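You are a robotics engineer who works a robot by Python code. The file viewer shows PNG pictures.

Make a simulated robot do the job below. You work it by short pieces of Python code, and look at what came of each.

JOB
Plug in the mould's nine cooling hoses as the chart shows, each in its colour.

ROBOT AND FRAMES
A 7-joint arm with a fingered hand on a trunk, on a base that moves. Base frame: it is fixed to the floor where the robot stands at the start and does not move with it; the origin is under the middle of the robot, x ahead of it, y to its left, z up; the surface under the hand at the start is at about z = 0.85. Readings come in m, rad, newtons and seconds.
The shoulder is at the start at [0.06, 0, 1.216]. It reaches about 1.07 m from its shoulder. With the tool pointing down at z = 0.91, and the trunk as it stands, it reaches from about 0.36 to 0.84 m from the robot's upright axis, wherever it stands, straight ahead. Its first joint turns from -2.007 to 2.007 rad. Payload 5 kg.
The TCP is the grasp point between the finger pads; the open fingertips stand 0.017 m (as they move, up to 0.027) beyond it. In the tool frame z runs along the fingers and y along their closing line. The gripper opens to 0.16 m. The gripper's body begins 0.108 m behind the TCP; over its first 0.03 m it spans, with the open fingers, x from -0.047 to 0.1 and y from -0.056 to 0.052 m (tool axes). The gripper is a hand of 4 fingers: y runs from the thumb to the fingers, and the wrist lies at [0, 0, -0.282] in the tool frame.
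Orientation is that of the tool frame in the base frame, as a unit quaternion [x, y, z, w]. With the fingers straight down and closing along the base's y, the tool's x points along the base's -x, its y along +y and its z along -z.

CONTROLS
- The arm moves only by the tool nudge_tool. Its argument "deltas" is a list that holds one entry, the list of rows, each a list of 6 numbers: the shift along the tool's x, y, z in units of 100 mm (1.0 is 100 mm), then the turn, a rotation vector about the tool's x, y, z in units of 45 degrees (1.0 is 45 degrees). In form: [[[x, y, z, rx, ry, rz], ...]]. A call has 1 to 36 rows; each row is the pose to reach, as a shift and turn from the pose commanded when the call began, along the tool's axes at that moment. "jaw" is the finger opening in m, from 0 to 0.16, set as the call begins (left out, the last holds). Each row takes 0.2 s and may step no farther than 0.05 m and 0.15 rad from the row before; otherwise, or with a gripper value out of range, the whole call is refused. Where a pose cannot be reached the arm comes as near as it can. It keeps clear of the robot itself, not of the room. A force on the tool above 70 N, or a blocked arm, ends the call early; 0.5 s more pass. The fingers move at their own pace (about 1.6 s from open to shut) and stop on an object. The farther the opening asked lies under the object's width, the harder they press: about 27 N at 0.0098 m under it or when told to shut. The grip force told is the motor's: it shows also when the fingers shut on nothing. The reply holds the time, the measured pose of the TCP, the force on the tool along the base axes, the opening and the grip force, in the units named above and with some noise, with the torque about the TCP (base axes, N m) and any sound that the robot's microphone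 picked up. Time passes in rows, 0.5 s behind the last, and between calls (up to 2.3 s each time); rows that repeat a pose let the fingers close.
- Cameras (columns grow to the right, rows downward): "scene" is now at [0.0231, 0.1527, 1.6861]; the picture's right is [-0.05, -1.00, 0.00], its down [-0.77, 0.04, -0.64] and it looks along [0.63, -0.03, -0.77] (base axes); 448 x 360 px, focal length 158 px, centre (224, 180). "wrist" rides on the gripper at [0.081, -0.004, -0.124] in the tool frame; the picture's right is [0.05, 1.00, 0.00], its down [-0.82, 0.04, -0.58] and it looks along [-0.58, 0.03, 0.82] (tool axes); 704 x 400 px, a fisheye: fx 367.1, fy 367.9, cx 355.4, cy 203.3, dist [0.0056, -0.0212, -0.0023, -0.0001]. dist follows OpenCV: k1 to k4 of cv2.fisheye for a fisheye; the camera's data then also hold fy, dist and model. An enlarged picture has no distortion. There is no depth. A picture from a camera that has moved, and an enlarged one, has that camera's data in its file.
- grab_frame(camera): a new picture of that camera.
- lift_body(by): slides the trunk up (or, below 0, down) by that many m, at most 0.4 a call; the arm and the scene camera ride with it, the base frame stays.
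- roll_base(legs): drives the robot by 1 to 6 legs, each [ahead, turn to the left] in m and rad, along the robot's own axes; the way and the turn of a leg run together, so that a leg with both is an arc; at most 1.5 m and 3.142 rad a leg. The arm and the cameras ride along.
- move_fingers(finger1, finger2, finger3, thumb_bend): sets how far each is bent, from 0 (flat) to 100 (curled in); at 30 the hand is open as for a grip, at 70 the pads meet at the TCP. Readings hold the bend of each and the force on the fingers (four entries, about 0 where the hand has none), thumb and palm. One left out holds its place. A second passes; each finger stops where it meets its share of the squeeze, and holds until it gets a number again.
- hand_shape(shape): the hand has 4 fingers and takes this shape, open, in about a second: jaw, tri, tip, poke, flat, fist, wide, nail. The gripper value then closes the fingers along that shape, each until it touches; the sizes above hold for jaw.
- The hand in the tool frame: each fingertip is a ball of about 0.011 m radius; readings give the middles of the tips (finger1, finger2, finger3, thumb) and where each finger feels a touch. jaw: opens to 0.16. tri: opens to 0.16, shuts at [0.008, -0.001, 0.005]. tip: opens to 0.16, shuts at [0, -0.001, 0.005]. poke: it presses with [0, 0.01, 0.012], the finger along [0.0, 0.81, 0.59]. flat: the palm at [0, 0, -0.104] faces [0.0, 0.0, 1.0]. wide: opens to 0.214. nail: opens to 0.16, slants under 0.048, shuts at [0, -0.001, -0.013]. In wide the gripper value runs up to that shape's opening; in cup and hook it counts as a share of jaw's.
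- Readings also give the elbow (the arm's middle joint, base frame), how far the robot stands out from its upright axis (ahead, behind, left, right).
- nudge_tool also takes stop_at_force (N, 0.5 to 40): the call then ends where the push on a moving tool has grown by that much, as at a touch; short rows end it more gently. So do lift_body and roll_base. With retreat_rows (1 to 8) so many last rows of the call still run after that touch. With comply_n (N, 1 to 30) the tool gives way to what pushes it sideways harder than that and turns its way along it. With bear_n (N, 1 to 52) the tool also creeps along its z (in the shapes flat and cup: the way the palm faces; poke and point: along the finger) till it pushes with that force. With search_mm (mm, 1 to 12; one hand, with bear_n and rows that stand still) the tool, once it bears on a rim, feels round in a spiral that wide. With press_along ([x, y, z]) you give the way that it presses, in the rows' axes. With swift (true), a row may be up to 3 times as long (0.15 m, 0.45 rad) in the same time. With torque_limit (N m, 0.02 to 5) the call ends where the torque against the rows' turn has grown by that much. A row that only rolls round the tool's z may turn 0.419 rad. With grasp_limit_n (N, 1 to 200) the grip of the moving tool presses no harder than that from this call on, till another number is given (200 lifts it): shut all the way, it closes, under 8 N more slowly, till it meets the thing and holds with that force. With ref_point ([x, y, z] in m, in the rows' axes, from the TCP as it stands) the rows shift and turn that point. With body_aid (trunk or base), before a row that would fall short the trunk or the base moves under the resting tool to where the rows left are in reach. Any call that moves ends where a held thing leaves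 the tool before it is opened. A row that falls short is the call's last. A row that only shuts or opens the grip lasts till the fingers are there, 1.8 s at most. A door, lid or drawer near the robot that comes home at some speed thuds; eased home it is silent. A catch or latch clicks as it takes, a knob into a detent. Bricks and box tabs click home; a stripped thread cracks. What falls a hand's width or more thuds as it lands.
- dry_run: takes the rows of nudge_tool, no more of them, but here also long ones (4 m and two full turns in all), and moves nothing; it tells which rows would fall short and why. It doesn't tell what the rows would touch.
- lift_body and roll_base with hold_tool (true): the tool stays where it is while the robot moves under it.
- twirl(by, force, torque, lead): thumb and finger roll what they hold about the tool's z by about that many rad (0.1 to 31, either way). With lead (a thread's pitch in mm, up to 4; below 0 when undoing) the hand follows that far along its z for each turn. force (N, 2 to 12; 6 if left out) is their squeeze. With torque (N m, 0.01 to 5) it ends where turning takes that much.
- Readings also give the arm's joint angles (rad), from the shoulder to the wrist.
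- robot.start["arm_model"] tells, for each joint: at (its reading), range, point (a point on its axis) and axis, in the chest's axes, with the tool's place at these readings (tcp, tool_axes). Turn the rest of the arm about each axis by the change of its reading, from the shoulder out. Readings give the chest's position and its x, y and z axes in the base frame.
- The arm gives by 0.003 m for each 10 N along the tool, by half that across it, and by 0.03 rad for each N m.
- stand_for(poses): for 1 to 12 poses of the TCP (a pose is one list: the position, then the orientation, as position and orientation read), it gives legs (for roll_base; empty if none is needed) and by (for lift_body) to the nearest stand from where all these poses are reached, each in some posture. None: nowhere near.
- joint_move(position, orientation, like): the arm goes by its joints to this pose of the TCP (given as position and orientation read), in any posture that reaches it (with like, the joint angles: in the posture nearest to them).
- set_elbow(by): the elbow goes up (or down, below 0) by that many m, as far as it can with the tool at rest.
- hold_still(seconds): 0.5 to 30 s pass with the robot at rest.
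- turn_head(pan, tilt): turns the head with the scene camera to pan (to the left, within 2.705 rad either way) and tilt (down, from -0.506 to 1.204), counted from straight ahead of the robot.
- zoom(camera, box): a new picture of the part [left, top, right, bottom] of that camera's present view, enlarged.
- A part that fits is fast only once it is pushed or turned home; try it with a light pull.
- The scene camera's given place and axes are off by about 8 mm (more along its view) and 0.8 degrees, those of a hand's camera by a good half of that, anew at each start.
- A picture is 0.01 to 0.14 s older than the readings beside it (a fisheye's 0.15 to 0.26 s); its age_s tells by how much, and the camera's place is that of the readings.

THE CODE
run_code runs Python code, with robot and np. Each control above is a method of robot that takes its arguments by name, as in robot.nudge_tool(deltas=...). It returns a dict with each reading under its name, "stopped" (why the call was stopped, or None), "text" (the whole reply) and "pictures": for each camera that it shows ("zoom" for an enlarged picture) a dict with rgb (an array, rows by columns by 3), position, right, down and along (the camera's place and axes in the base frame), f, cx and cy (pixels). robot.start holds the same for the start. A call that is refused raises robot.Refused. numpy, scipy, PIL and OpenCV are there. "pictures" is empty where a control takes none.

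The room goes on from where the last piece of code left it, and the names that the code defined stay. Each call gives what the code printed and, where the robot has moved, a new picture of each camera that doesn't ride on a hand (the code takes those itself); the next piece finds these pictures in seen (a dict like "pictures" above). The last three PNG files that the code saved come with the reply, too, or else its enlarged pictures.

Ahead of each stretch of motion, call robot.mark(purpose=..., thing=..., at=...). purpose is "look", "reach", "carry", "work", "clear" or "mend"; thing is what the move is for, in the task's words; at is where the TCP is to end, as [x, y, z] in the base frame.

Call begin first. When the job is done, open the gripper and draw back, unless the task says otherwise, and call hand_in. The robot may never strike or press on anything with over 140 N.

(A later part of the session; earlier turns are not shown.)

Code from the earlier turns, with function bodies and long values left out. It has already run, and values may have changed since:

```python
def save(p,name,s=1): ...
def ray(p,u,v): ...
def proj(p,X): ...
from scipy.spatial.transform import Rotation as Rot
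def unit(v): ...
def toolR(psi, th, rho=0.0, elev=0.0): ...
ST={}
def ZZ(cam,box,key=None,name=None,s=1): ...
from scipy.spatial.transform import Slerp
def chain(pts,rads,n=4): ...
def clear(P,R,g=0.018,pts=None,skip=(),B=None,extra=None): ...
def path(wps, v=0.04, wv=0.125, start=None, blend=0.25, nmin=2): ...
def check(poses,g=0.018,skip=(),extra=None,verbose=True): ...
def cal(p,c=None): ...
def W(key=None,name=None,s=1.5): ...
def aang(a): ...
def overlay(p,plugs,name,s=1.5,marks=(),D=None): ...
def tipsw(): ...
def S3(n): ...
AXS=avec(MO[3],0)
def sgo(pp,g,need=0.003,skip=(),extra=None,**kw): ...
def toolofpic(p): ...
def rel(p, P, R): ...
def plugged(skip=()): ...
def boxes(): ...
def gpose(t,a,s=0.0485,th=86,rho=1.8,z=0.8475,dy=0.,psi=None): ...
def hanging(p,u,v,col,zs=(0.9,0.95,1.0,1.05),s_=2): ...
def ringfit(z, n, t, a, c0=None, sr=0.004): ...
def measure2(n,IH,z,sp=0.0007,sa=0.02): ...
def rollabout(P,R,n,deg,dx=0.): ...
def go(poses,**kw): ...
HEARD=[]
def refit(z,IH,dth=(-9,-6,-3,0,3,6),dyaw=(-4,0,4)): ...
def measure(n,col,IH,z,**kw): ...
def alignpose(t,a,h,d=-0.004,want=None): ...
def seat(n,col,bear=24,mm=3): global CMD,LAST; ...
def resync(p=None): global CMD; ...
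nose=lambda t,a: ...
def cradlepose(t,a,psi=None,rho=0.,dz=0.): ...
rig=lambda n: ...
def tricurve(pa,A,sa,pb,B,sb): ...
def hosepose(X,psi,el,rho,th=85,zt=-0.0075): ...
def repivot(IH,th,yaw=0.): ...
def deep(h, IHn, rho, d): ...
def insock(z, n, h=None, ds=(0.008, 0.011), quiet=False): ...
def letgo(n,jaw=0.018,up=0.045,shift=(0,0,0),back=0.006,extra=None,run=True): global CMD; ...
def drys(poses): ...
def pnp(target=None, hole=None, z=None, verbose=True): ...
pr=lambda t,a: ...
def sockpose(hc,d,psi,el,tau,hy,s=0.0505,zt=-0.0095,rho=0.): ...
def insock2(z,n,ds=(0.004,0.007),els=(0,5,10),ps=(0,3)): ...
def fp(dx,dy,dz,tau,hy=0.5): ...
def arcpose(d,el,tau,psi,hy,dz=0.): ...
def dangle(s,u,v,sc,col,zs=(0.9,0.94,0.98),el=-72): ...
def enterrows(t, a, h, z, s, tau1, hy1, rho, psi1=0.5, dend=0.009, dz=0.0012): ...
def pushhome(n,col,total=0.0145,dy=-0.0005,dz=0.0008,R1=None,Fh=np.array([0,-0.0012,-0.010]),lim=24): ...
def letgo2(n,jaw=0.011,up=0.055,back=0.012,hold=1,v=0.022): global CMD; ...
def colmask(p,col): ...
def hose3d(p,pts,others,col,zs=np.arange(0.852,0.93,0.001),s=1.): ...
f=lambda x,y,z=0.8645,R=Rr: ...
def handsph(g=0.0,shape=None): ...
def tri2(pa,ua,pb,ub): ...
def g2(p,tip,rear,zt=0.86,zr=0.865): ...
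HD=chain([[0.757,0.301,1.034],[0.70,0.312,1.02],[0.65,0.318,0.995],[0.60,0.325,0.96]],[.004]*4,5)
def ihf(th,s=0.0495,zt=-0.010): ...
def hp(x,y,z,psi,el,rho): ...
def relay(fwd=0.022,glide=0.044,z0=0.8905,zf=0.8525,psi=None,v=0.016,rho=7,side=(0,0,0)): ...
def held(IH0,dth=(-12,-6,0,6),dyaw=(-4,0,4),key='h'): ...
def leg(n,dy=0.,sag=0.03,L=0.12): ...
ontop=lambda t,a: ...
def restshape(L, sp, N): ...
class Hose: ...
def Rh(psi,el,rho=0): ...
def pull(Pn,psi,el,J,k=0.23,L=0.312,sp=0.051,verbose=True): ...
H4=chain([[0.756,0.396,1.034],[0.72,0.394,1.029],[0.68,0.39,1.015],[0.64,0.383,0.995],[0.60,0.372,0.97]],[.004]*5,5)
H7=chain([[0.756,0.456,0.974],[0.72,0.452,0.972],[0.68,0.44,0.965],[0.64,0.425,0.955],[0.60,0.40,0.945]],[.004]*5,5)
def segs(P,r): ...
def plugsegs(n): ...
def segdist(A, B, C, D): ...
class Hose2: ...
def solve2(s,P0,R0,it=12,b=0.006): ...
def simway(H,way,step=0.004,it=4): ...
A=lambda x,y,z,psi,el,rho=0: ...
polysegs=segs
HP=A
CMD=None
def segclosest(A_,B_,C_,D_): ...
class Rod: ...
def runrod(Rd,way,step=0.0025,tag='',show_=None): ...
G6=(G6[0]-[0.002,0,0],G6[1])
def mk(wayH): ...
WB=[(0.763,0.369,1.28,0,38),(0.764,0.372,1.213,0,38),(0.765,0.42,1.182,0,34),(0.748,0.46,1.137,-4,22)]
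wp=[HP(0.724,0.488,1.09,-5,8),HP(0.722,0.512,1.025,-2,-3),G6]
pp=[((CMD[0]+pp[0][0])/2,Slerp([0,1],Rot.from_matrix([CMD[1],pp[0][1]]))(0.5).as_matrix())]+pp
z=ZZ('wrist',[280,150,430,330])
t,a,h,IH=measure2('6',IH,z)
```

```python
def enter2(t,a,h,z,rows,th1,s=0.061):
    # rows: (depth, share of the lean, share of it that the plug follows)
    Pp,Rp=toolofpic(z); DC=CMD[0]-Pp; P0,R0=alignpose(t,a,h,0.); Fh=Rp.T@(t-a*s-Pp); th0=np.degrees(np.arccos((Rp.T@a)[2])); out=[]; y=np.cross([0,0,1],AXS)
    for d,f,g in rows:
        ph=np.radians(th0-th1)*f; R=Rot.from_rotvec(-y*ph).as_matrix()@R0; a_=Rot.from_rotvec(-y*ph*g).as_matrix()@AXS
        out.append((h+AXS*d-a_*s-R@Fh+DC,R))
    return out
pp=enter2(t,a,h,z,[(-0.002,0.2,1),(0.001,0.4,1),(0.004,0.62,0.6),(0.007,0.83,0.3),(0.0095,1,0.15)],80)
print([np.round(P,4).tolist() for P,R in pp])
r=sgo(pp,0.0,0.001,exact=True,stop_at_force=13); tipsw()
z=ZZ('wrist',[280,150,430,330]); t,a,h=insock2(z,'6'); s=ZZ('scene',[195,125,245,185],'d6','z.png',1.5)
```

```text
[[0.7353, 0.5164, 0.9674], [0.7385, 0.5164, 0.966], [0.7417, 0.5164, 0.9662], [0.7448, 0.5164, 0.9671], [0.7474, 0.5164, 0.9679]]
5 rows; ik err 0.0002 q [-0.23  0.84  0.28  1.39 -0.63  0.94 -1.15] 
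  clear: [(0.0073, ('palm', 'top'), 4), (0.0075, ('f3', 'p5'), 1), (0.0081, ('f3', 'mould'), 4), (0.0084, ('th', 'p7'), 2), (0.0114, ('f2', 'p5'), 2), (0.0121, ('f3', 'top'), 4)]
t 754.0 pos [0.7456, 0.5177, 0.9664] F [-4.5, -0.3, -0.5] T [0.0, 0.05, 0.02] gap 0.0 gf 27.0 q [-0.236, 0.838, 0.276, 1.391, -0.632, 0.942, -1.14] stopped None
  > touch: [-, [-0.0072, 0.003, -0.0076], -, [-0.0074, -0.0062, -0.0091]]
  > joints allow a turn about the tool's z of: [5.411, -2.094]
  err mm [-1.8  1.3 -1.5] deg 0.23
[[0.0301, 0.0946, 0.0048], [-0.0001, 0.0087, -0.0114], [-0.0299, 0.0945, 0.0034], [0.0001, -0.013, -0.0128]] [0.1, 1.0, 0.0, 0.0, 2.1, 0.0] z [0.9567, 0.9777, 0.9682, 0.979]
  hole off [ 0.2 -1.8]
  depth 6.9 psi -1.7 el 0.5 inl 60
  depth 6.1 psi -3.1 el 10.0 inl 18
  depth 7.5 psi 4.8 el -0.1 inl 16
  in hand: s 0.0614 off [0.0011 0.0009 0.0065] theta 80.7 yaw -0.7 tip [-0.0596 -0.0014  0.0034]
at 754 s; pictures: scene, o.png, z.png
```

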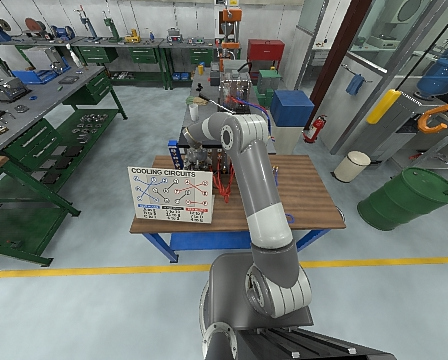

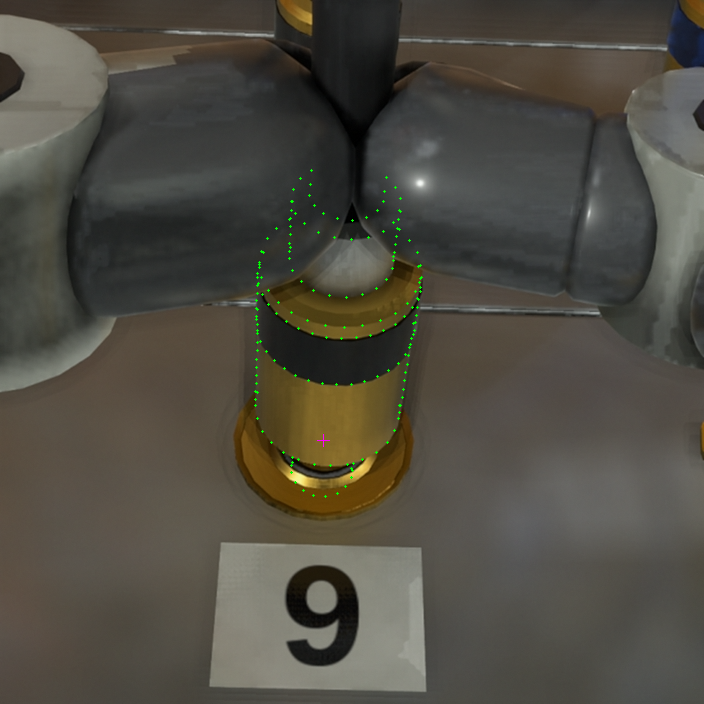

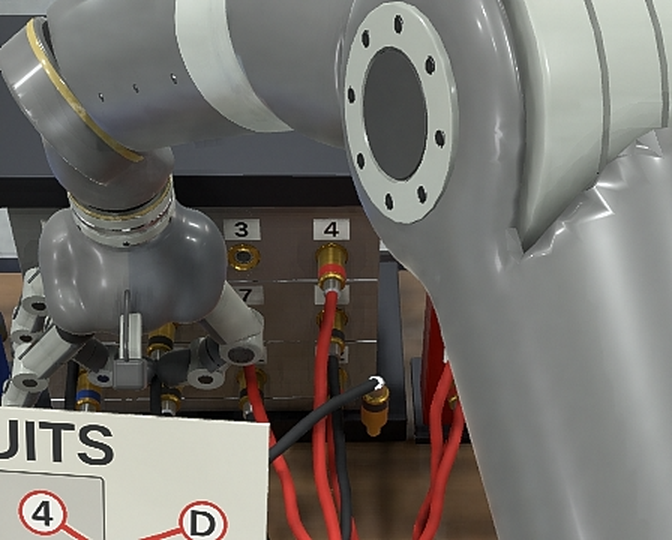

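```python
ok=pushhome('6','black',total=0.015,dy=-0.0008,dz=0.0005); print(ok,HEARD[-2:])
z=ZZ('wrist',[280,150,430,330]); save(z,'z.png',1)
```

```text
t 755.4 pos [0.7518, 0.5167, 0.9673] F [-18.5, -2.0, -0.1] T [0.01, -0.11, -0.02] gap 0.0 gf 26.8 q [-0.234, 0.862, 0.276, 1.347, -0.634, 0.97, -1.162] stopped None
  > touch: [-, [-0.006, 0.0011, -0.0046], -, [-0.008, -0.0058, -0.0096]]
  > joints allow a turn about the tool's z of: [5.411, -1.92]
  > heard: snap
  err mm [-10.6   1.2  -1.1] deg 0.43
[[0.03, 0.0953, 0.0035], [-0.0001, 0.008, -0.0125], [-0.0299, 0.0945, 0.0034], [0.0001, -0.013, -0.0128]] [0.0, 8.0, 0.0, 0.0, 7.0, 0.1] z [0.9592, 0.9797, 0.9692, 0.9799]
True [(689.3, 'heard: snap'), (755.4, 'heard: snap')]
at 756 s; pictures: scene, z.png
```

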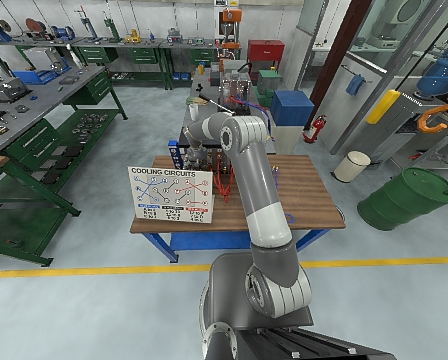

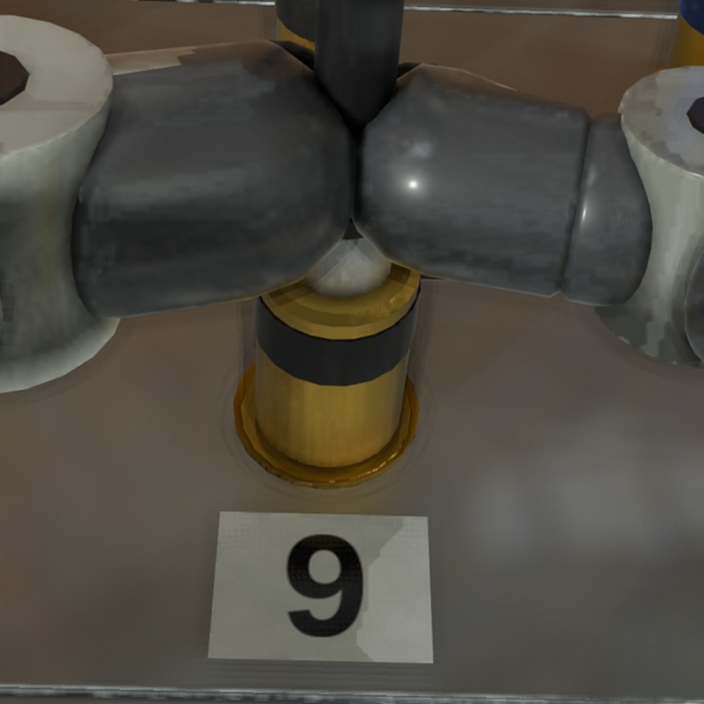

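```python
r=letgo2('6',jaw=0.011,up=0.06,back=0.008)
s=ZZ('scene',[195,125,245,185],'d7','z.png',1.7); w=W('w9','w.png',1.5)
```

```text
t 759.2 pos [0.7355, 0.5173, 1.0275] F [0.5, 0.5, 0.2] T [0.01, 0.02, 0.01] gap 0.0115 gf 0.2 q [-0.225, 0.737, 0.291, 1.407, -0.627, 1.04, -1.19] stopped None
  > joints allow a turn about the tool's z of: [5.585, -1.92]
  err mm [-2.   2.2  0. ] deg 0.30
[[0.0307, 0.1229, -0.0124], [-0.0007, 0.0155, -0.012], [-0.03, 0.1234, -0.0146], [0.0004, -0.0178, -0.0141]] [0.0, 0.0, 0.1, 0.1, 0.0, 0.0] z [1.0349, 1.0395, 1.0475, 1.0413]
at 760 s; pictures: scene, z.png, w.png
```

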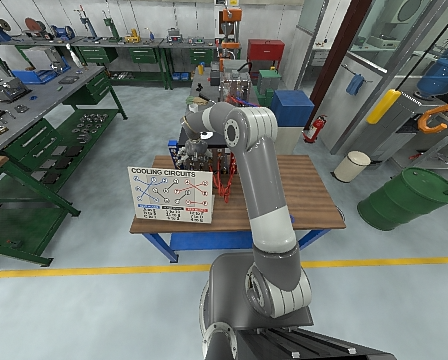

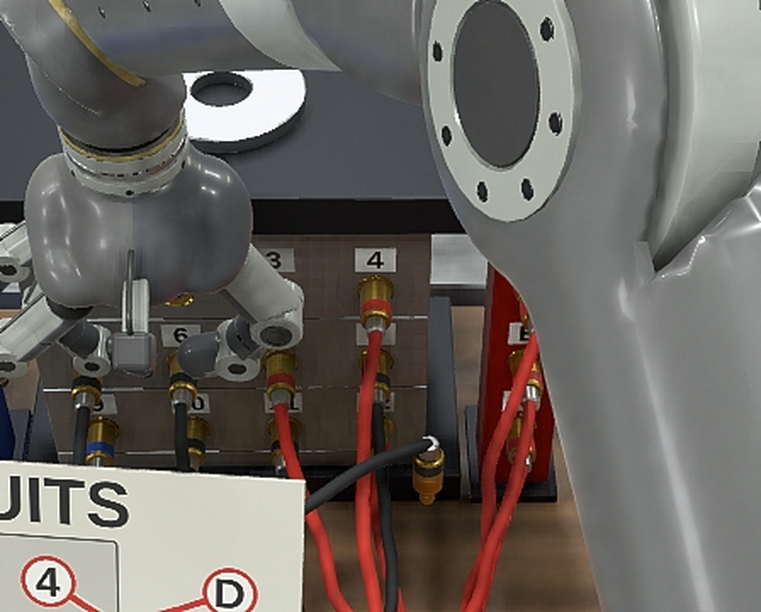

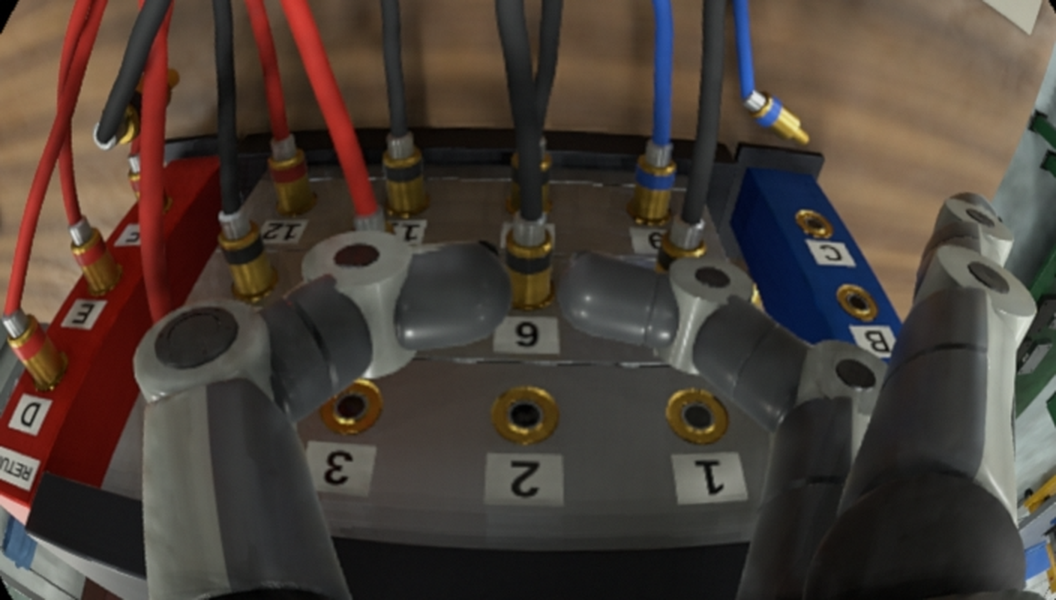

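```python
s=ST['d7']; w=ST['w9']
J,e=tri2(s,(430/1.7,441/1.7),w,(104/1.5,137/1.5)); print('joint',np.round(J,4),e)
Tp,e=tri2(s,(427/1.7,500/1.7),w,(174/1.5,76/1.5)); print('tip',np.round(Tp,4),e)
def along(p,uv,q,poly,sp,sq):
    # 3-D point on the ray uv of p that lies nearest to a ray of the polyline in q
    best=None; poly=np.array(poly,float)
    for i in range(len(poly)-1):
        for f in np.linspace(0,1,40):
            X,e=tri2(p,np.array(uv)/sp,q,(poly[i]*(1-f)+poly[i+1]*f)/sq)
            if best is None or e<best[1]: best=(X,e)
    return best
blk=[(430,441),(405,448),(385,456),(365,467),(340,484),(310,507)]
for uv in [(115,105),(135,60),(158,5)]: X,e=along(w,uv,s,blk,1.5,1.7); print('leg',np.round(X,4),round(e,4),'from joint %.3f'%np.linalg.norm(X-J))
red=[(376,330),(370,370),(366,420),(365,470),(367,520),(370,570),(377,610)]
for uv in [(157,290),(152,220),(153,140),(157,70),(165,10)]: X,e=along(w,uv,s,red,1.5,1.7); print('red4',np.round(X,4),round(e,4))
```

```text
joint [0.7062 0.3651 0.9953] 0.00024421683168811736
tip [0.7064 0.3654 0.9428] 0.000998888706122426
leg [0.6916 0.3839 1.0034] 0.0001 from joint 0.025
leg [0.6769 0.4015 1.0076] 0.0001 from joint 0.048
leg [0.6619 0.4164 1.0099] 0.0 from joint 0.069
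red4 [0.744  0.3981 1.0319] 0.0001
red4 [0.7232 0.4008 1.023 ] 0.0002
red4 [0.7021 0.4028 1.0116] 0.0001
red4 [0.6837 0.4035 1.0011] 0.0002
red4 [0.6677 0.4031 0.9894] 0.0002
at 760 s; pictures: none, as the robot has not moved
```

```python
H4=chain([[0.756,0.396,1.034],[0.744,0.398,1.032],[0.723,0.401,1.023],[0.702,0.403,1.012],[0.684,0.4035,1.001],[0.668,0.403,0.989],[0.63,0.398,0.965]],[.004]*7,4)
H6=chain([[0.756,0.516,0.974],[0.72,0.514,0.974],[0.68,0.51,0.978],[0.64,0.50,0.987],[0.618,0.48,0.998]],[.004]*5,4)
Xp=np.array([0.6665,0.4118,1.0092]); G=hosepose(Xp,-47,-6,0,86,zt=-0.0105); pre=(G[0]-G[1][:,2]*0.028,G[1])
ex=dict(H4=H4,H7=H7,H6=H6,HD=HD)
print(np.round(G[0],4),clear(*G,0.02,extra=dict(plugged(),**ex))[:6]); print(clear(*G,0.0,extra=dict(plugged(),**ex))[:6])
wp=[(np.array([0.712,0.485,1.06]),toolR(-14,90,0)),(np.array([0.68,0.43,1.058]),toolR(-38,92,0)),pre]
pp=path(wp,start=CMD,v=0.028,wv=0.11,blend=0.2); drys(pp)
robot.mark(purpose='reach',thing='free leg of the black hose from 6, where it lies over the red hose',at=[float(x) for x in G[0]])
r=sgo(pp,0.02,0.006,extra=ex,exact=True,jaw=0.02)
if r: w=W('w10','w.png',1.5); s=ZZ('scene',[195,125,245,185],'d8','z.png',1.7)
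```

```text
[0.6673 0.4131 0.9987] [(0.0078, 'f3', 'mould'), (0.0112, 'cam', 'chart'), (0.0114, 'f2', 'H4'), (0.0133, 'th', 'H4'), (0.0234, 'f3', 'p7'), (0.0265, 'f1', 'H6')]
[(0.0035, 'f3', 'p7'), (0.0052, 'f3', 'H7'), (0.0074, 'f2', 'H4'), (0.0085, 'th', 'H4'), (0.0112, 'cam', 'chart'), (0.0112, 'f1', 'H6')]
dry: every row is in reach
10 rows; ik err 0.0001 q [-0.12  0.6   0.18  1.61 -0.39  1.12 -0.72] 
  clear: [(-0.0019, ('f3', 'top'), 6), (0.0064, ('f3', 'mould'), 7), (0.0228, ('f3', 'postL'), 0), (0.0264, ('f2', 'H4'), 9), (0.0317, ('cam', 'chart'), 9), (0.0352, ('th', 'H4'), 9)]
NOT RUN
at 760 s; pictures: scene
```

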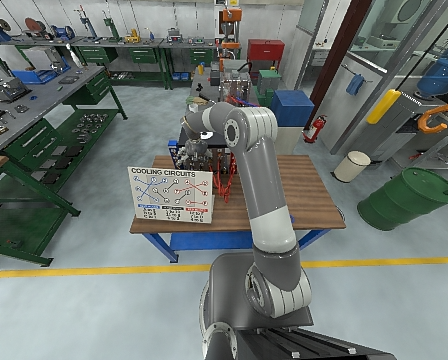

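```python
G=hosepose(Xp,-43,-6,0,86,zt=-0.0105); pre=(G[0]-G[1][:,2]*0.028,G[1])
wp=[(np.array([0.706,0.487,1.042]),toolR(-12,90,0)),(np.array([0.676,0.435,1.04]),toolR(-33,92,0)),pre]
pp=path(wp,start=CMD,v=0.028,wv=0.11,blend=0.2); drys(pp)
r=sgo(pp,0.02,0.006,extra=ex,exact=True,jaw=0.02)
if r: w=W('w10','w.png',1.5); s=ZZ('scene',[195,125,245,185],'d8','z.png',1.7)
```

```text
dry: every row is in reach
9 rows; ik err 0.0001 q [-0.11  0.61  0.2   1.61 -0.4   1.12 -0.78] 
  clear: [(0.0119, ('f3', 'mould'), 8), (0.0137, ('f3', 'top'), 0), (0.0245, ('f3', 'postL'), 0), (0.0274, ('f2', 'H4'), 8), (0.0302, ('cam', 'chart'), 8), (0.0347, ('th', 'H4'), 8)]
t 761.8 pos [0.6654, 0.414, 1.0252] F [0.1, -0.1, 0.0] T [0.0, 0.04, 0.05] gap 0.0193 gf 0.0 q [-0.117, 0.6, 0.194, 1.62, -0.4, 1.108, -0.77] stopped None
  > joints allow a turn about the tool's z of: [5.585, -2.618]
  err mm [-2.6  1.5 -1.5] deg 0.42
at 762 s; pictures: scene, w.png, z.png
```

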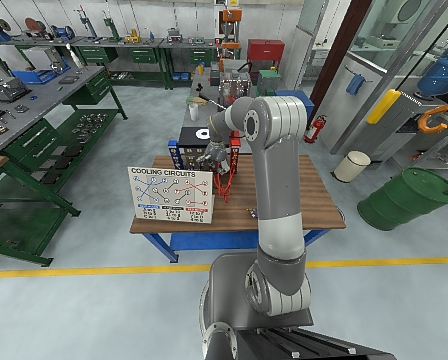

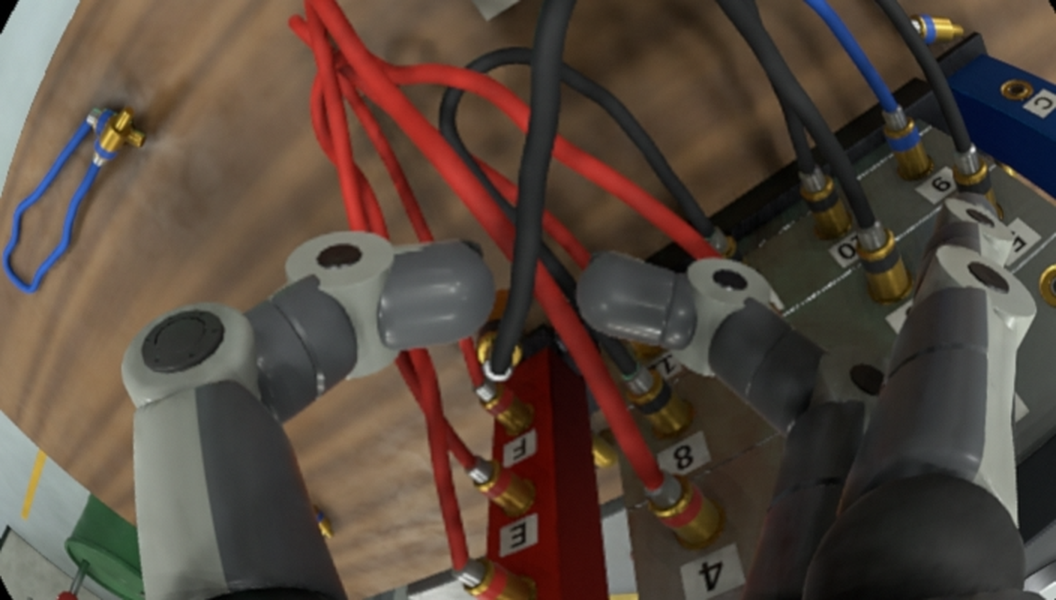

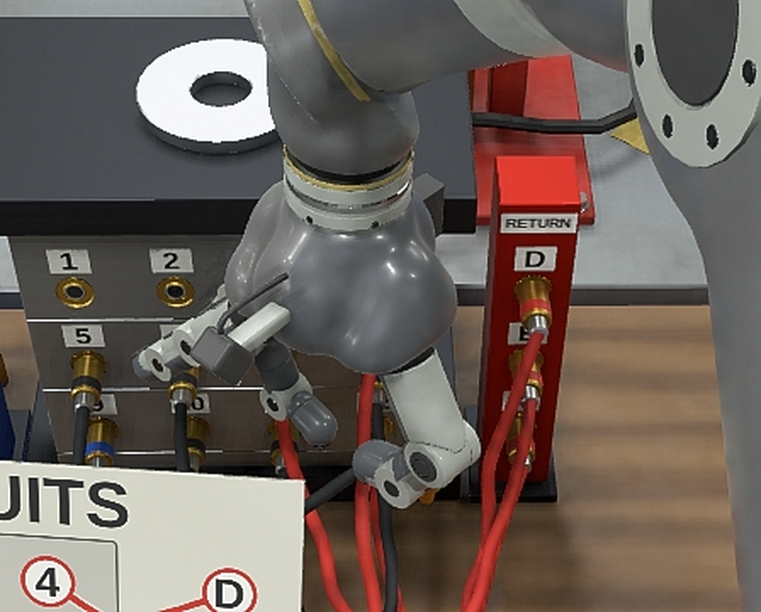

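```python
w=ST['w10']; z=ZZ('wrist',[280,90,440,290],'pz')
J2,e=tri2(ST['w9'],(104/1.5,137/1.5),w,(497/1.5,371/1.5)); print('joint w9/w10',np.round(J2,4),e)
J3,e=tri2(ST['d7'],(430/1.7,441/1.7),w,(497/1.5,371/1.5)); print('joint d7/w10',np.round(J3,4),e)
LEG=np.array([J,[0.6916,0.3839,1.0034],[0.6769,0.4015,1.0076],[0.6619,0.4164,1.0099]])
im=overlay(z,[],None,1.3,marks=list(LEG)+[Xp]+list(H4[8:22:2,:3])); im.save('o.png')
# width of the hose in the picture
q=cal(z); g=z['rgb'].astype(float); dark=(g.max(2)<95)&(np.abs(g[...,0]-g[...,2])<14)
for X in (LEG[3],Xp,LEG[2]):
    u,v=proj(q,X)[0]; row=dark[int(v)]; u0=int(u); l=u0; r_=u0
    while row[l-1] and l>u0-60: l-=1
    while row[r_+1] and r_<u0+60: r_+=1
    depth=(X-q['position'])@q['along']; print(np.round([u,v],1),l,r_,'centre off mm %.1f'%(((l+r_)/2-u)*depth/q['f']*1000),'width mm %.2f'%((r_-l+1)*depth/q['f']*1000))
poly=[(497,371),(513,320),(524,270),(531,210),(541,140),(548,70),(560,5)]
for uv in [(365,467),(340,484),(310,507)]: X,e=along(ST['d7'],uv,w,poly,1.7,1.5); print('d7/w10',np.round(X,4),round(e,4))
for uv in [(135,60),(158,5)]: X,e=along(ST['w9'],uv,w,poly,1.5,1.5); print('w9/w10',np.round(X,4),round(e,4))
```

```text
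joint w9/w10 [0.7073 0.3615 0.9912] 0.0012834355969405197
joint d7/w10 [0.7032 0.3655 0.9979] 0.0012136533832206077
[328.4 229.2] 298 356 centre off mm -0.2 width mm 7.49
[324.3 272. ] 293 369 centre off mm 0.9 width mm 10.04
[316.1 360.7] 284 338 centre off mm -0.7 width mm 7.59
d7/w10 [0.6731 0.4037 1.01  ] 0.0001
d7/w10 [0.6599 0.4178 1.0107] 0.0001
d7/w10 [0.6447 0.4345 1.009 ] 0.0001
w9/w10 [0.6778 0.3988 1.0044] 0.0001
w9/w10 [0.6622 0.4156 1.009 ] 0.0001
at 762 s; pictures: o.png
```

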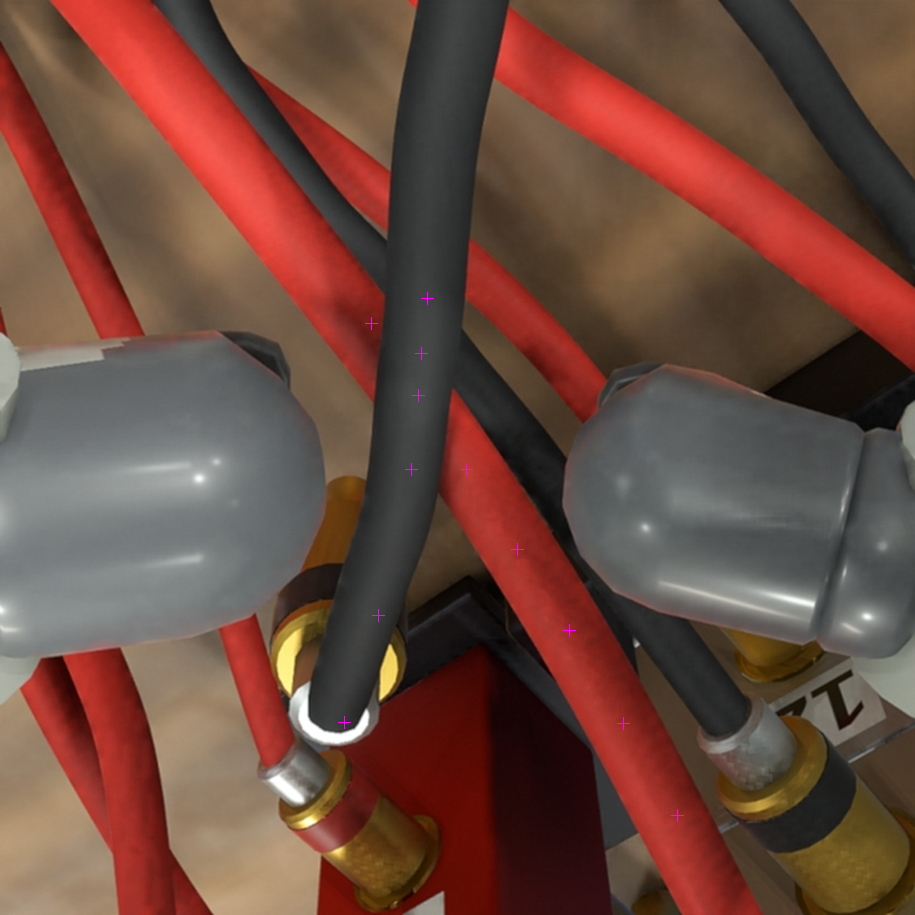

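```python
Xp=np.array([0.6678,0.4102,1.0092]); G=rel(w,*hosepose(Xp,-44,-6,0,86,zt=-0.0105)); print(np.round(G[0],4))
r=go(path([G],start=CMD,v=0.012),exact=True,stop_at_force=8,quiet=True); print(r['stopped'],r['position'],r['force'])
z=ZZ('wrist',[280,130,440,330],'pz2'); P,R=toolofpic(z); print('hose in hand',np.round(R.T@(Xp-P),4)); overlay(z,[],'o.png',1,marks=[Xp])
if not r['stopped']:
    r=go([G]*5,exact=True,jaw=0.0); tipsw(); z=ZZ('wrist',[280,130,440,330],'pz3','z.png')
```

```text
[0.6718 0.4084 0.999 ]
None [0.6699, 0.4108, 0.999] [0.0, -0.1, 0.1]
hose in hand [ 0.0003 -0.0011 -0.0106]
t 765.5 pos [0.6696, 0.4111, 0.9989] F [-0.4, 0.6, 0.9] T [-0.02, 0.03, 0.03] gap 0.0005 gf 27.8 q [-0.115, 0.646, 0.185, 1.621, -0.391, 1.054, -0.742] stopped None
  > mean force: [-0.13, 0.15, -0.02]
  > joints allow a turn about the tool's z of: [5.585, -2.618]
  err mm [-2.2  2.7 -0.1] deg 0.30
[[0.0299, 0.1058, 0.0005], [0.0002, 0.0097, -0.0118], [-0.0303, 0.1045, -0.0003], [-0.0005, -0.0143, -0.0131]] [0.0, 0.0, 0.0, 0.0, 0.1, 0.1] z [0.9994, 1.0107, 0.9983, 1.012]
at 766 s; pictures: scene, o.png, z.png
```

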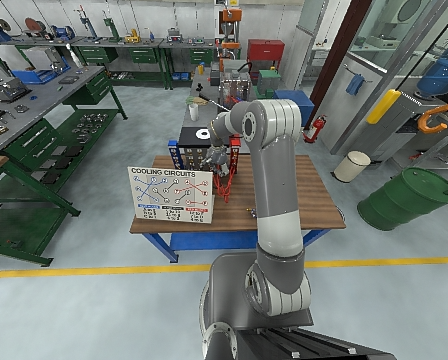

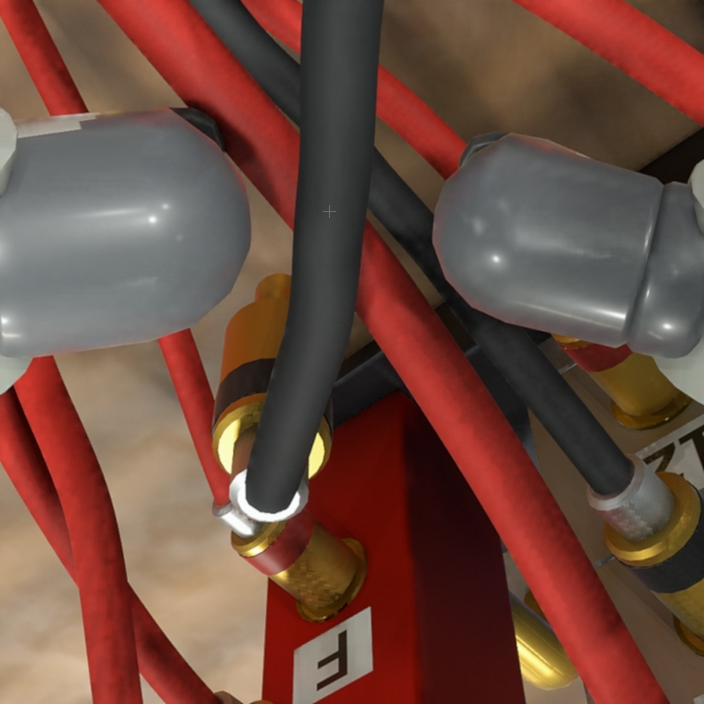

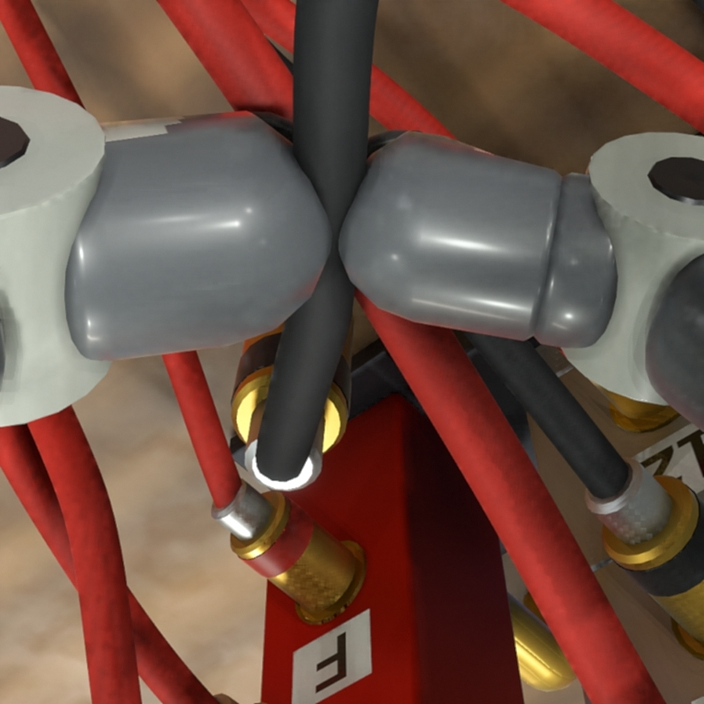

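```python
robot.mark(purpose='carry',thing='free end of the black hose, toward socket 3',at=[0.80,0.595,1.101])
P0,R0=CMD; r=go([(P0+[0,0,dz],R0) for dz in(0.003,0.008,0.014,0.019,0.022)],exact=True); tipsw()
z=ZZ('wrist',[280,130,440,330],'pz4','z.png'); s=ZZ('scene',[205,140,240,180],'d9','s.png',1.6)
```

```text
t 767.3 pos [0.6691, 0.4106, 1.0219] F [0.3, 0.7, -1.4] T [0.01, 0.0, -0.02] gap 0.0005 gf 26.8 q [-0.113, 0.614, 0.187, 1.609, -0.398, 1.105, -0.763] stopped None
  > joints allow a turn about the tool's z of: [5.585, -2.618]
  err mm [-2.7  2.2  0.9] deg 0.30
[[0.0298, 0.0943, 0.0041], [0.0002, 0.0097, -0.0118], [-0.0296, 0.0948, 0.0049], [-0.0005, -0.0143, -0.0131]] [0.0, 0.0, 0.0, 0.1, 0.0, 0.0] z [1.019, 1.0337, 1.0163, 1.0349]
at 768 s; pictures: scene, z.png, s.png
```

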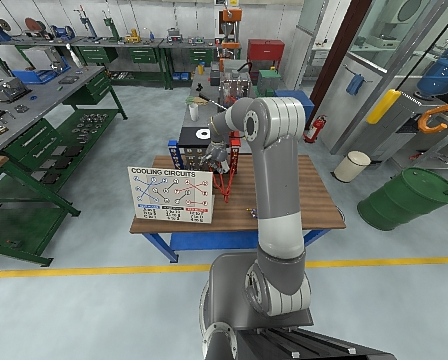

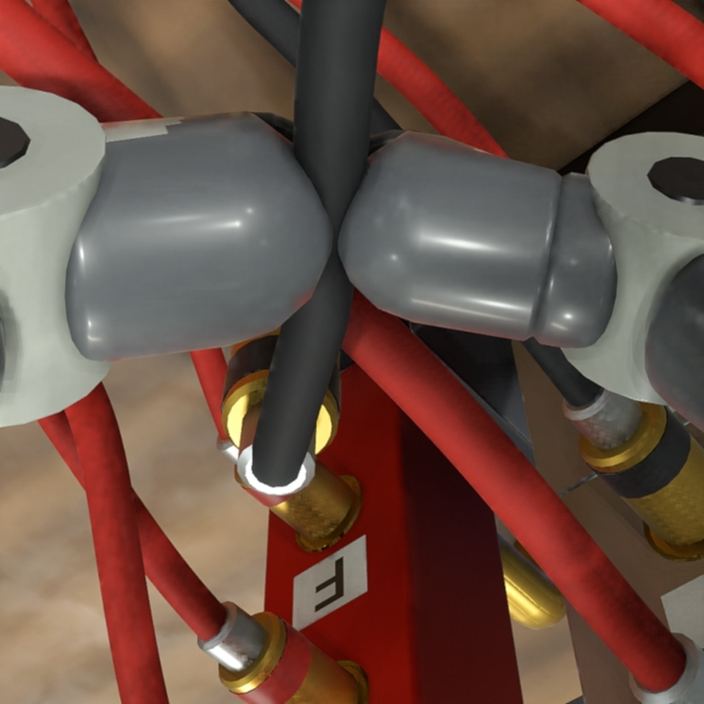

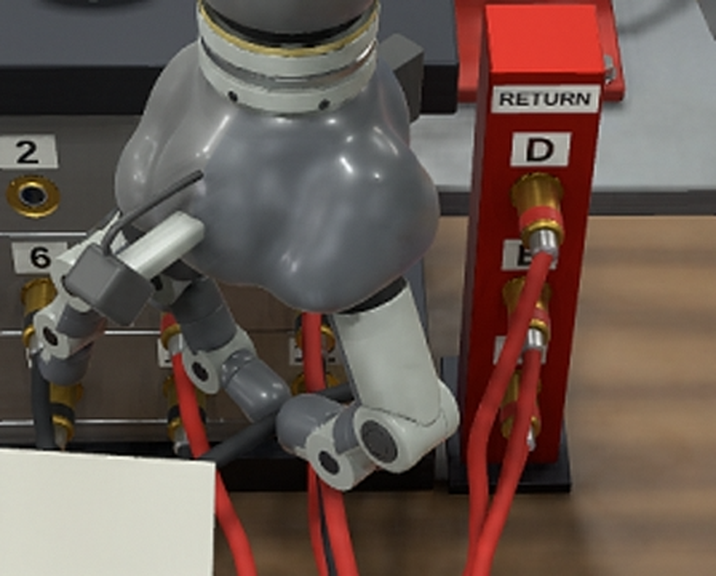

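```python
P0,R0=CMD
pp=path([hosepose([0.668,0.416,1.05],-41,-2,0,86,zt=-0.008),hosepose([0.672,0.425,1.076],-34,6,0,86,zt=-0.008)],start=CMD,v=0.016,blend=0.15)
r=sgo(pp,0.0,0.005,exact=True); tipsw()
w=W('w11','w.png',1.5); s=ZZ('scene',[195,125,245,185],'d10','s.png',1.6)
```

```text
5 rows; ik err 0.0002 q [-0.24  0.5   0.16  1.68 -0.56  1.04 -0.71] 
  clear: [(0.0248, ('f3', 'top'), 4), (0.0294, ('f3', 'mould'), 0), (0.0296, ('cam', 'chart'), 0), (0.0308, ('f3', 'p7'), 0), (0.0389, ('f3', 'p4'), 0), (0.0456, ('f1', 'p6'), 0)]
t 768.9 pos [0.672, 0.4276, 1.0675] F [-0.4, 1.6, -1.5] T [-0.03, -0.01, -0.06] gap 0.0005 gf 26.8 q [-0.243, 0.497, 0.152, 1.676, -0.567, 1.051, -0.7] stopped None
  > joints allow a turn about the tool's z of: [5.585, -2.443]
  err mm [-2.   2.1 -0.6] deg 0.55
[[0.0298, 0.0943, 0.0041], [0.0002, 0.0097, -0.0118], [-0.0296, 0.0948, 0.0049], [-0.0005, -0.0143, -0.0131]] [0.0, 0.1, 0.0, 0.0, 0.1, 0.1] z [1.0579, 1.079, 1.0674, 1.0805]
at 769 s; pictures: scene, w.png, s.png
```

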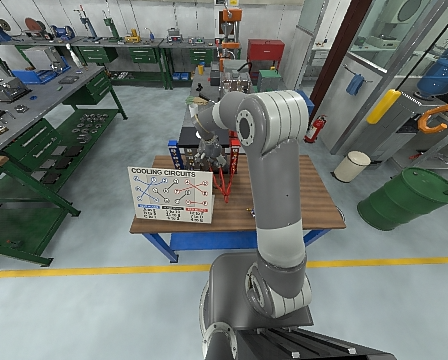

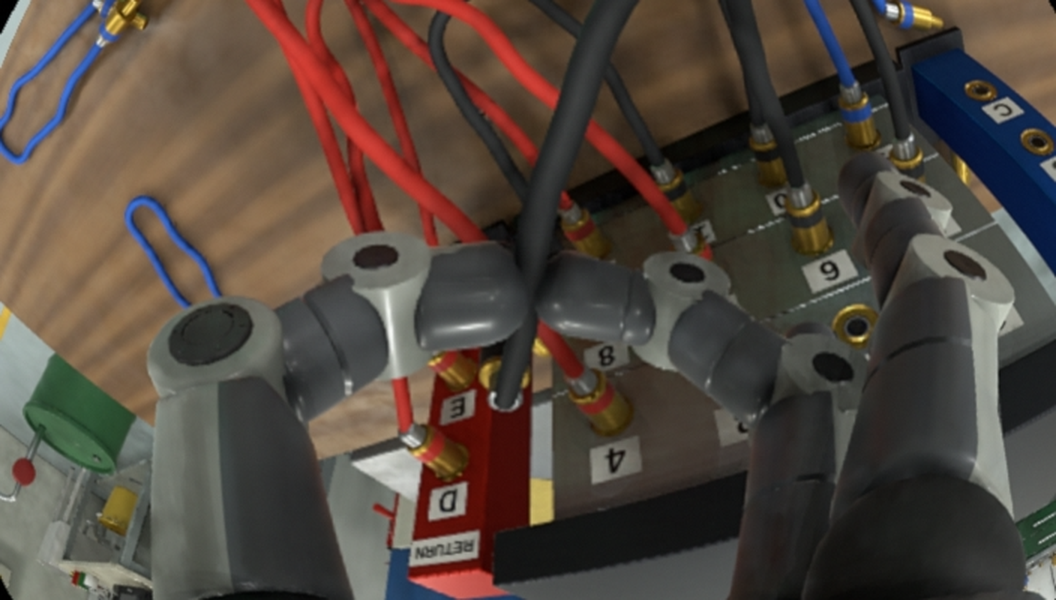

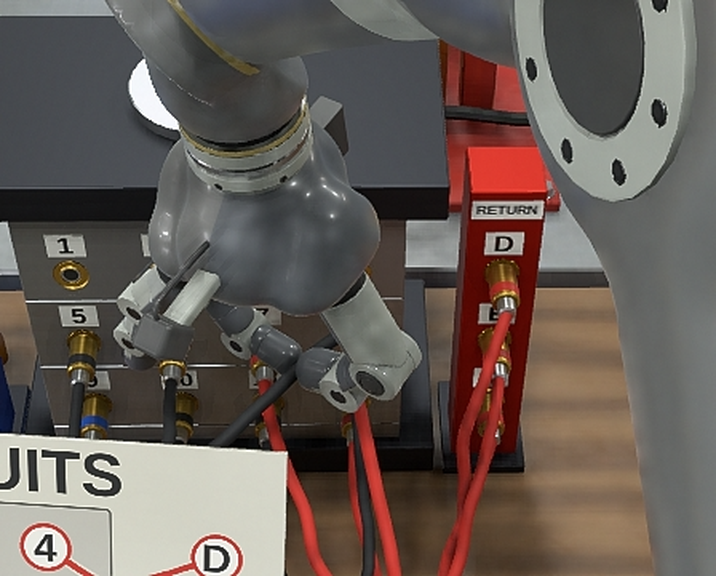

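```python
class RodP(Rod):
    # root latched in a socket, one material point pinned by the hand, mould top as a surface
    def contacts(s,A_,B_):
        out=Rod.contacts(s,A_,B_); out=[c for c in out if not(c[2][0]==-1 and (A_[c[0]]+(B_[c[0]]-A_[c[0]])*c[1])[2]>1.085)]
        for i in range(len(A_)):
            for uu,Q in((1.,B_[i]),)+(((0.,A_[i]),) if i>=s.N else ()):
                if Q[0]>0.788 and 1.09<Q[2]<1.104+s.rr[i]: out.append((i,uu,np.array([0,0,1.]),1.104-Q[2]+s.rr[i],s.mu if i<s.N else s.mup))
        if s.pin is not None:
            i,u=s.pi,s.pu; v=s.pin-(A_[i]+(B_[i]-A_[i])*u); d=np.linalg.norm(v)+1e-9; s.F=-v*s.K; out.append((i,u,v/d,d,0.))
        return out
EDGE=polysegs([[0.788,0.339,1.101],[0.788,0.633,1.101]],0.003)+polysegs([[0.788,0.339,1.08],[0.788,0.633,1.08]],0.003)
def simpin(L,k,back,pts):
    Rd=RodP(EDGE,L=L,k=k,kt=0.0005); f=(L-back)/L*Rd.N; Rd.pi=int(f); Rd.pu=f-int(f); Rd.pin=None; Rd.x[0]=Rd.tw=-np.pi*1.25; P6=S3('6')-AXS*0.039
    X,a,A_,B_,_,_=Rd.geo(Rd.x,P6,np.eye(3)); cur=A_[Rd.pi]+(B_[Rd.pi]-A_[Rd.pi])*Rd.pu; Rd.x[-2]=0.0
    for q in pts:
        q=np.array(q); n=int(np.ceil(np.linalg.norm(q-cur)/0.003))
        for j in range(1,n+8): Rd.pin=cur+(q-cur)*min(1,j/n); Rd.tw=Rd.x[0]; X,a=Rd.step(P6,np.eye(3),b=0.012)
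        cur=q; print(np.round(q,3),'J',np.round(X[-1],3),'tip',np.round(X[-1]+a*0.052,3),'plug %.0f %.0f'%tuple(np.degrees(aang(a))),'hose at nails %.0f %.0f'%tuple(np.degrees(aang(unit(X[Rd.pi+1]-X[Rd.pi-1])))),'minx %.3f'%X[:,0].min(),'F',np.round(Rd.F,1),flush=True)
pts=[(0.672,0.425,1.076),(0.69,0.45,1.115),(0.715,0.52,1.145),(0.77,0.575,1.15),(0.82,0.595,1.135),(0.807,0.592,1.12),(0.797,0.59,1.11)]
for L,k in((0.335,0.33),(0.312,0.23)): simpin(L,k,0.062,pts); print()
```

```text
[0.672 0.425 1.076] J [0.71  0.377 1.069] tip [0.722 0.363 1.02 ] plug -52 -69 hose at nails -52 5 minx 0.616 F [ 0.3  1.2 -3.1]
[0.69  0.45  1.115] J [0.737 0.414 1.126] tip [0.755 0.399 1.079] plug -39 -64 hose at nails -38 23 minx 0.625 F [-0.  1. -4.]
[0.715 0.52  1.145] J [0.77  0.522 1.167] tip [0.795 0.523 1.122] plug 1 -61 hose at nails 2 34 minx 0.641 F [-0.6 -0.1 -5.1]
[0.77  0.575 1.15 ] J [0.824 0.593 1.163] tip [0.846 0.601 1.116] plug 19 -63 hose at nails 19 26 minx 0.682 F [-2.7 -1.6 -6.2]
[0.82  0.595 1.135] J [0.873 0.612 1.146] tip [0.903 0.621 1.105] plug 17 -52 hose at nails 18 21 minx 0.710 F [-5.2 -2.6 -6.2]
[0.807 0.592 1.12 ] J [0.863 0.607 1.125] tip [0.909 0.622 1.106] plug 18 -22 hose at nails 15 13 minx 0.698 F [-3.9 -1.8 -4.5]
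[0.797 0.59  1.11 ] J [0.854 0.603 1.117] tip [0.903 0.619 1.109] plug 18 -9 hose at nails 12 11 minx 0.688 F [-2.9 -1.3 -1.8]

[0.672 0.425 1.076] J [0.701 0.374 1.056] tip [0.708 0.36  1.006] plug -61 -73 hose at nails -61 -4 minx 0.634 F [ 0.3  1.1 -3. ]
[0.69  0.45  1.115] J [0.73  0.404 1.115] tip [0.743 0.389 1.067] plug -49 -68 hose at nails -49 17 minx 0.643 F [ 0.1  1.  -4. ]
[0.715 0.52  1.145] J [0.773 0.523 1.162] tip [0.796 0.524 1.116] plug 3 -63 hose at nails 3 34 minx 0.657 F [-0.3 -0.1 -5.1]
[0.77  0.575 1.15 ] J [0.823 0.599 1.157] tip [0.842 0.608 1.11 ] plug 25 -65 hose at nails 25 26 minx 0.699 F [-2.4 -1.7 -6.8]
[0.82  0.595 1.135] J [0.87  0.617 1.144] tip [0.901 0.63  1.105] plug 23 -50 hose at nails 24 24 minx 0.718 F [-5.4 -3.1 -7.3]
[0.807 0.592 1.12 ] J [0.862 0.611 1.123] tip [0.908 0.629 1.106] plug 21 -18 hose at nails 19 14 minx 0.712 F [-3.5 -1.9 -4.7]
[0.797 0.59  1.11 ] J [0.854 0.607 1.116] tip [0.902 0.625 1.11 ] plug 20 -7 hose at nails 17 12 minx 0.702 F [-2.4 -1.2 -1.6]
at 769 s; pictures: none, as the robot has not moved
```

```python
HZ=lambda x,y,z,psi,el,rho=0:hosepose([x,y,z],psi,el,rho,86,zt=-0.007)
wp=[HZ(0.688,0.45,1.115,-27,17),HZ(0.712,0.515,1.141,-3,28),HZ(0.765,0.56,1.146,12,27)]
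pp=path(wp,start=CMD,v=0.018,wv=0.1,blend=0.2); drys(pp)
r=sgo(pp,0.0,0.006,exact=True); tipsw()
w=W('w12','w.png',1.5); s=ZZ('scene',[170,110,230,170],'d11','s.png',1.6)
```

```text
dry: every row is in reach
13 rows; ik err 0.0002 q [-0.26  0.53  0.31  1.54 -0.72  0.72 -1.11] 
  clear: [(0.0173, ('f3', 'top'), 2), (0.0308, ('f3', 'mould'), 1), (0.0407, ('th', 'top'), 12), (0.0433, ('f2', 'top'), 12), (0.0473, ('cam', 'chart'), 0), (0.0474, ('f3', 'postL'), 12)]
t 772.3 pos [0.7655, 0.5644, 1.1395] F [-0.3, -0.2, -1.7] T [0.02, 0.01, -0.02] gap 0.0005 gf 27.3 q [-0.265, 0.531, 0.307, 1.543, -0.724, 0.723, -1.096] stopped None
  > joints allow a turn about the tool's z of: [5.411, -2.094]
  err mm [-2.7  2.2 -0.5] deg 0.20
[[0.0298, 0.0943, 0.0041], [0.0002, 0.0097, -0.0118], [-0.0296, 0.0948, 0.0049], [-0.0005, -0.0143, -0.0131]] [0.0, 0.0, 0.1, 0.0, 0.1, 0.0] z [1.1207, 1.1495, 1.1507, 1.151]
at 773 s; pictures: scene, w.png, s.png
```

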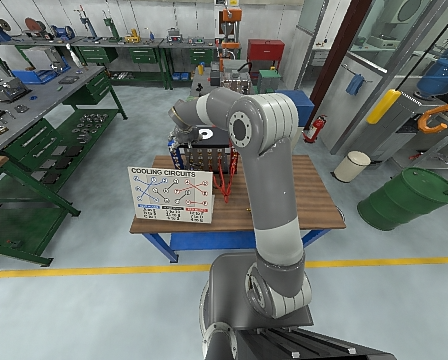

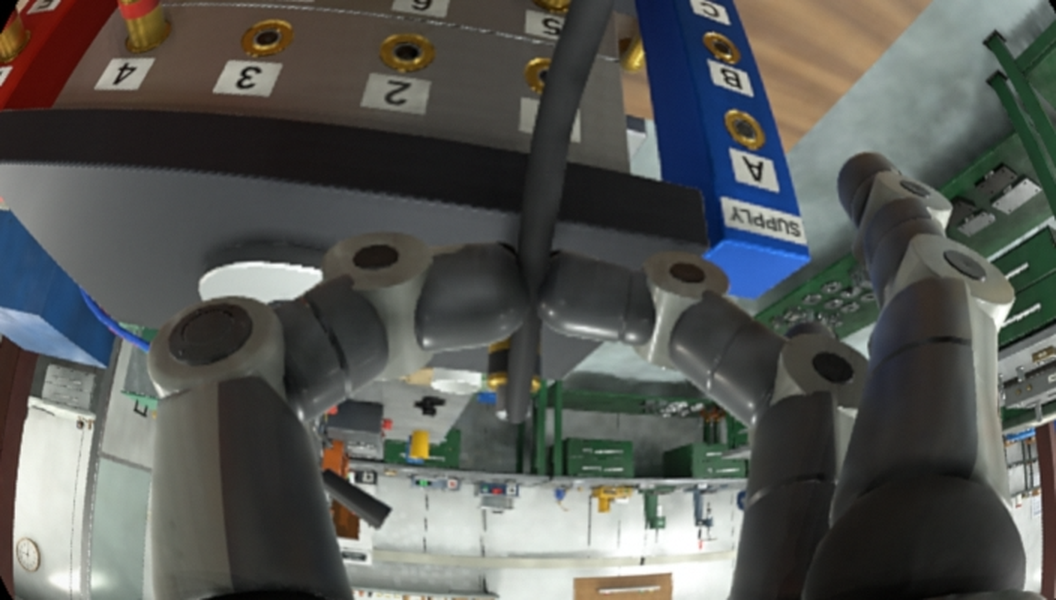

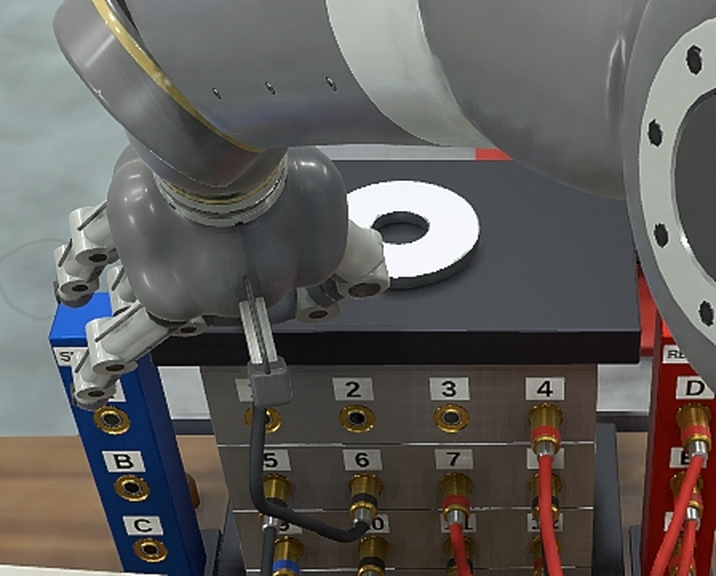

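```python
w=ST['w12']; P,R=toolofpic(w); N=P+R@np.array([0,-0.0015,-0.006]); o,d=ray(cal(w),514/1.5,416/1.5)
for Lh in(0.056,0.06,0.064):
    b_=(o-N)@d; k_=-b_+np.sqrt(b_*b_-((o-N)@(o-N)-Lh*Lh)); Jp=o+d*k_; print(Lh,np.round(Jp,4),'tip z %.4f'%(Jp[2]-0.052),np.round(np.degrees(aang(unit(Jp-N)))))
z=ZZ('wrist',[290,180,400,310],'pz5','z.png')
wp=[HZ(0.80,0.568,1.143,12,24,2),HZ(0.818,0.572,1.134,12,21,3),HZ(0.806,0.57,1.122,12,14,4),HZ(0.798,0.568,1.1135,12,7,5)]
pp=path(wp,start=CMD,v=0.012,wv=0.08,blend=0.1); drys(pp); check(pp,0.0,extra=plugged())
```

```text
0.056 [0.8098 0.5715 1.1708] tip z 1.1188 [10. 27.]
0.06 [0.8146 0.5726 1.1698] tip z 1.1178 [10. 24.]
0.064 [0.8192 0.5736 1.1688] tip z 1.1168 [10. 21.]
dry: every row is in reach
10 rows; ik err 0.0002 q [-0.22  0.87  0.39  0.97 -0.67  1.34 -1.61] 
  clear: [(0.0033, ('th', 'top'), 9), (0.0059, ('f2', 'top'), 9), (0.0082, ('f3', 'postL'), 9), (0.0173, ('th', 'mould'), 9), (0.0199, ('f2', 'mould'), 9), (0.0201, ('f1', 'postL'), 5)]
at 774 s; pictures: scene, z.png
```

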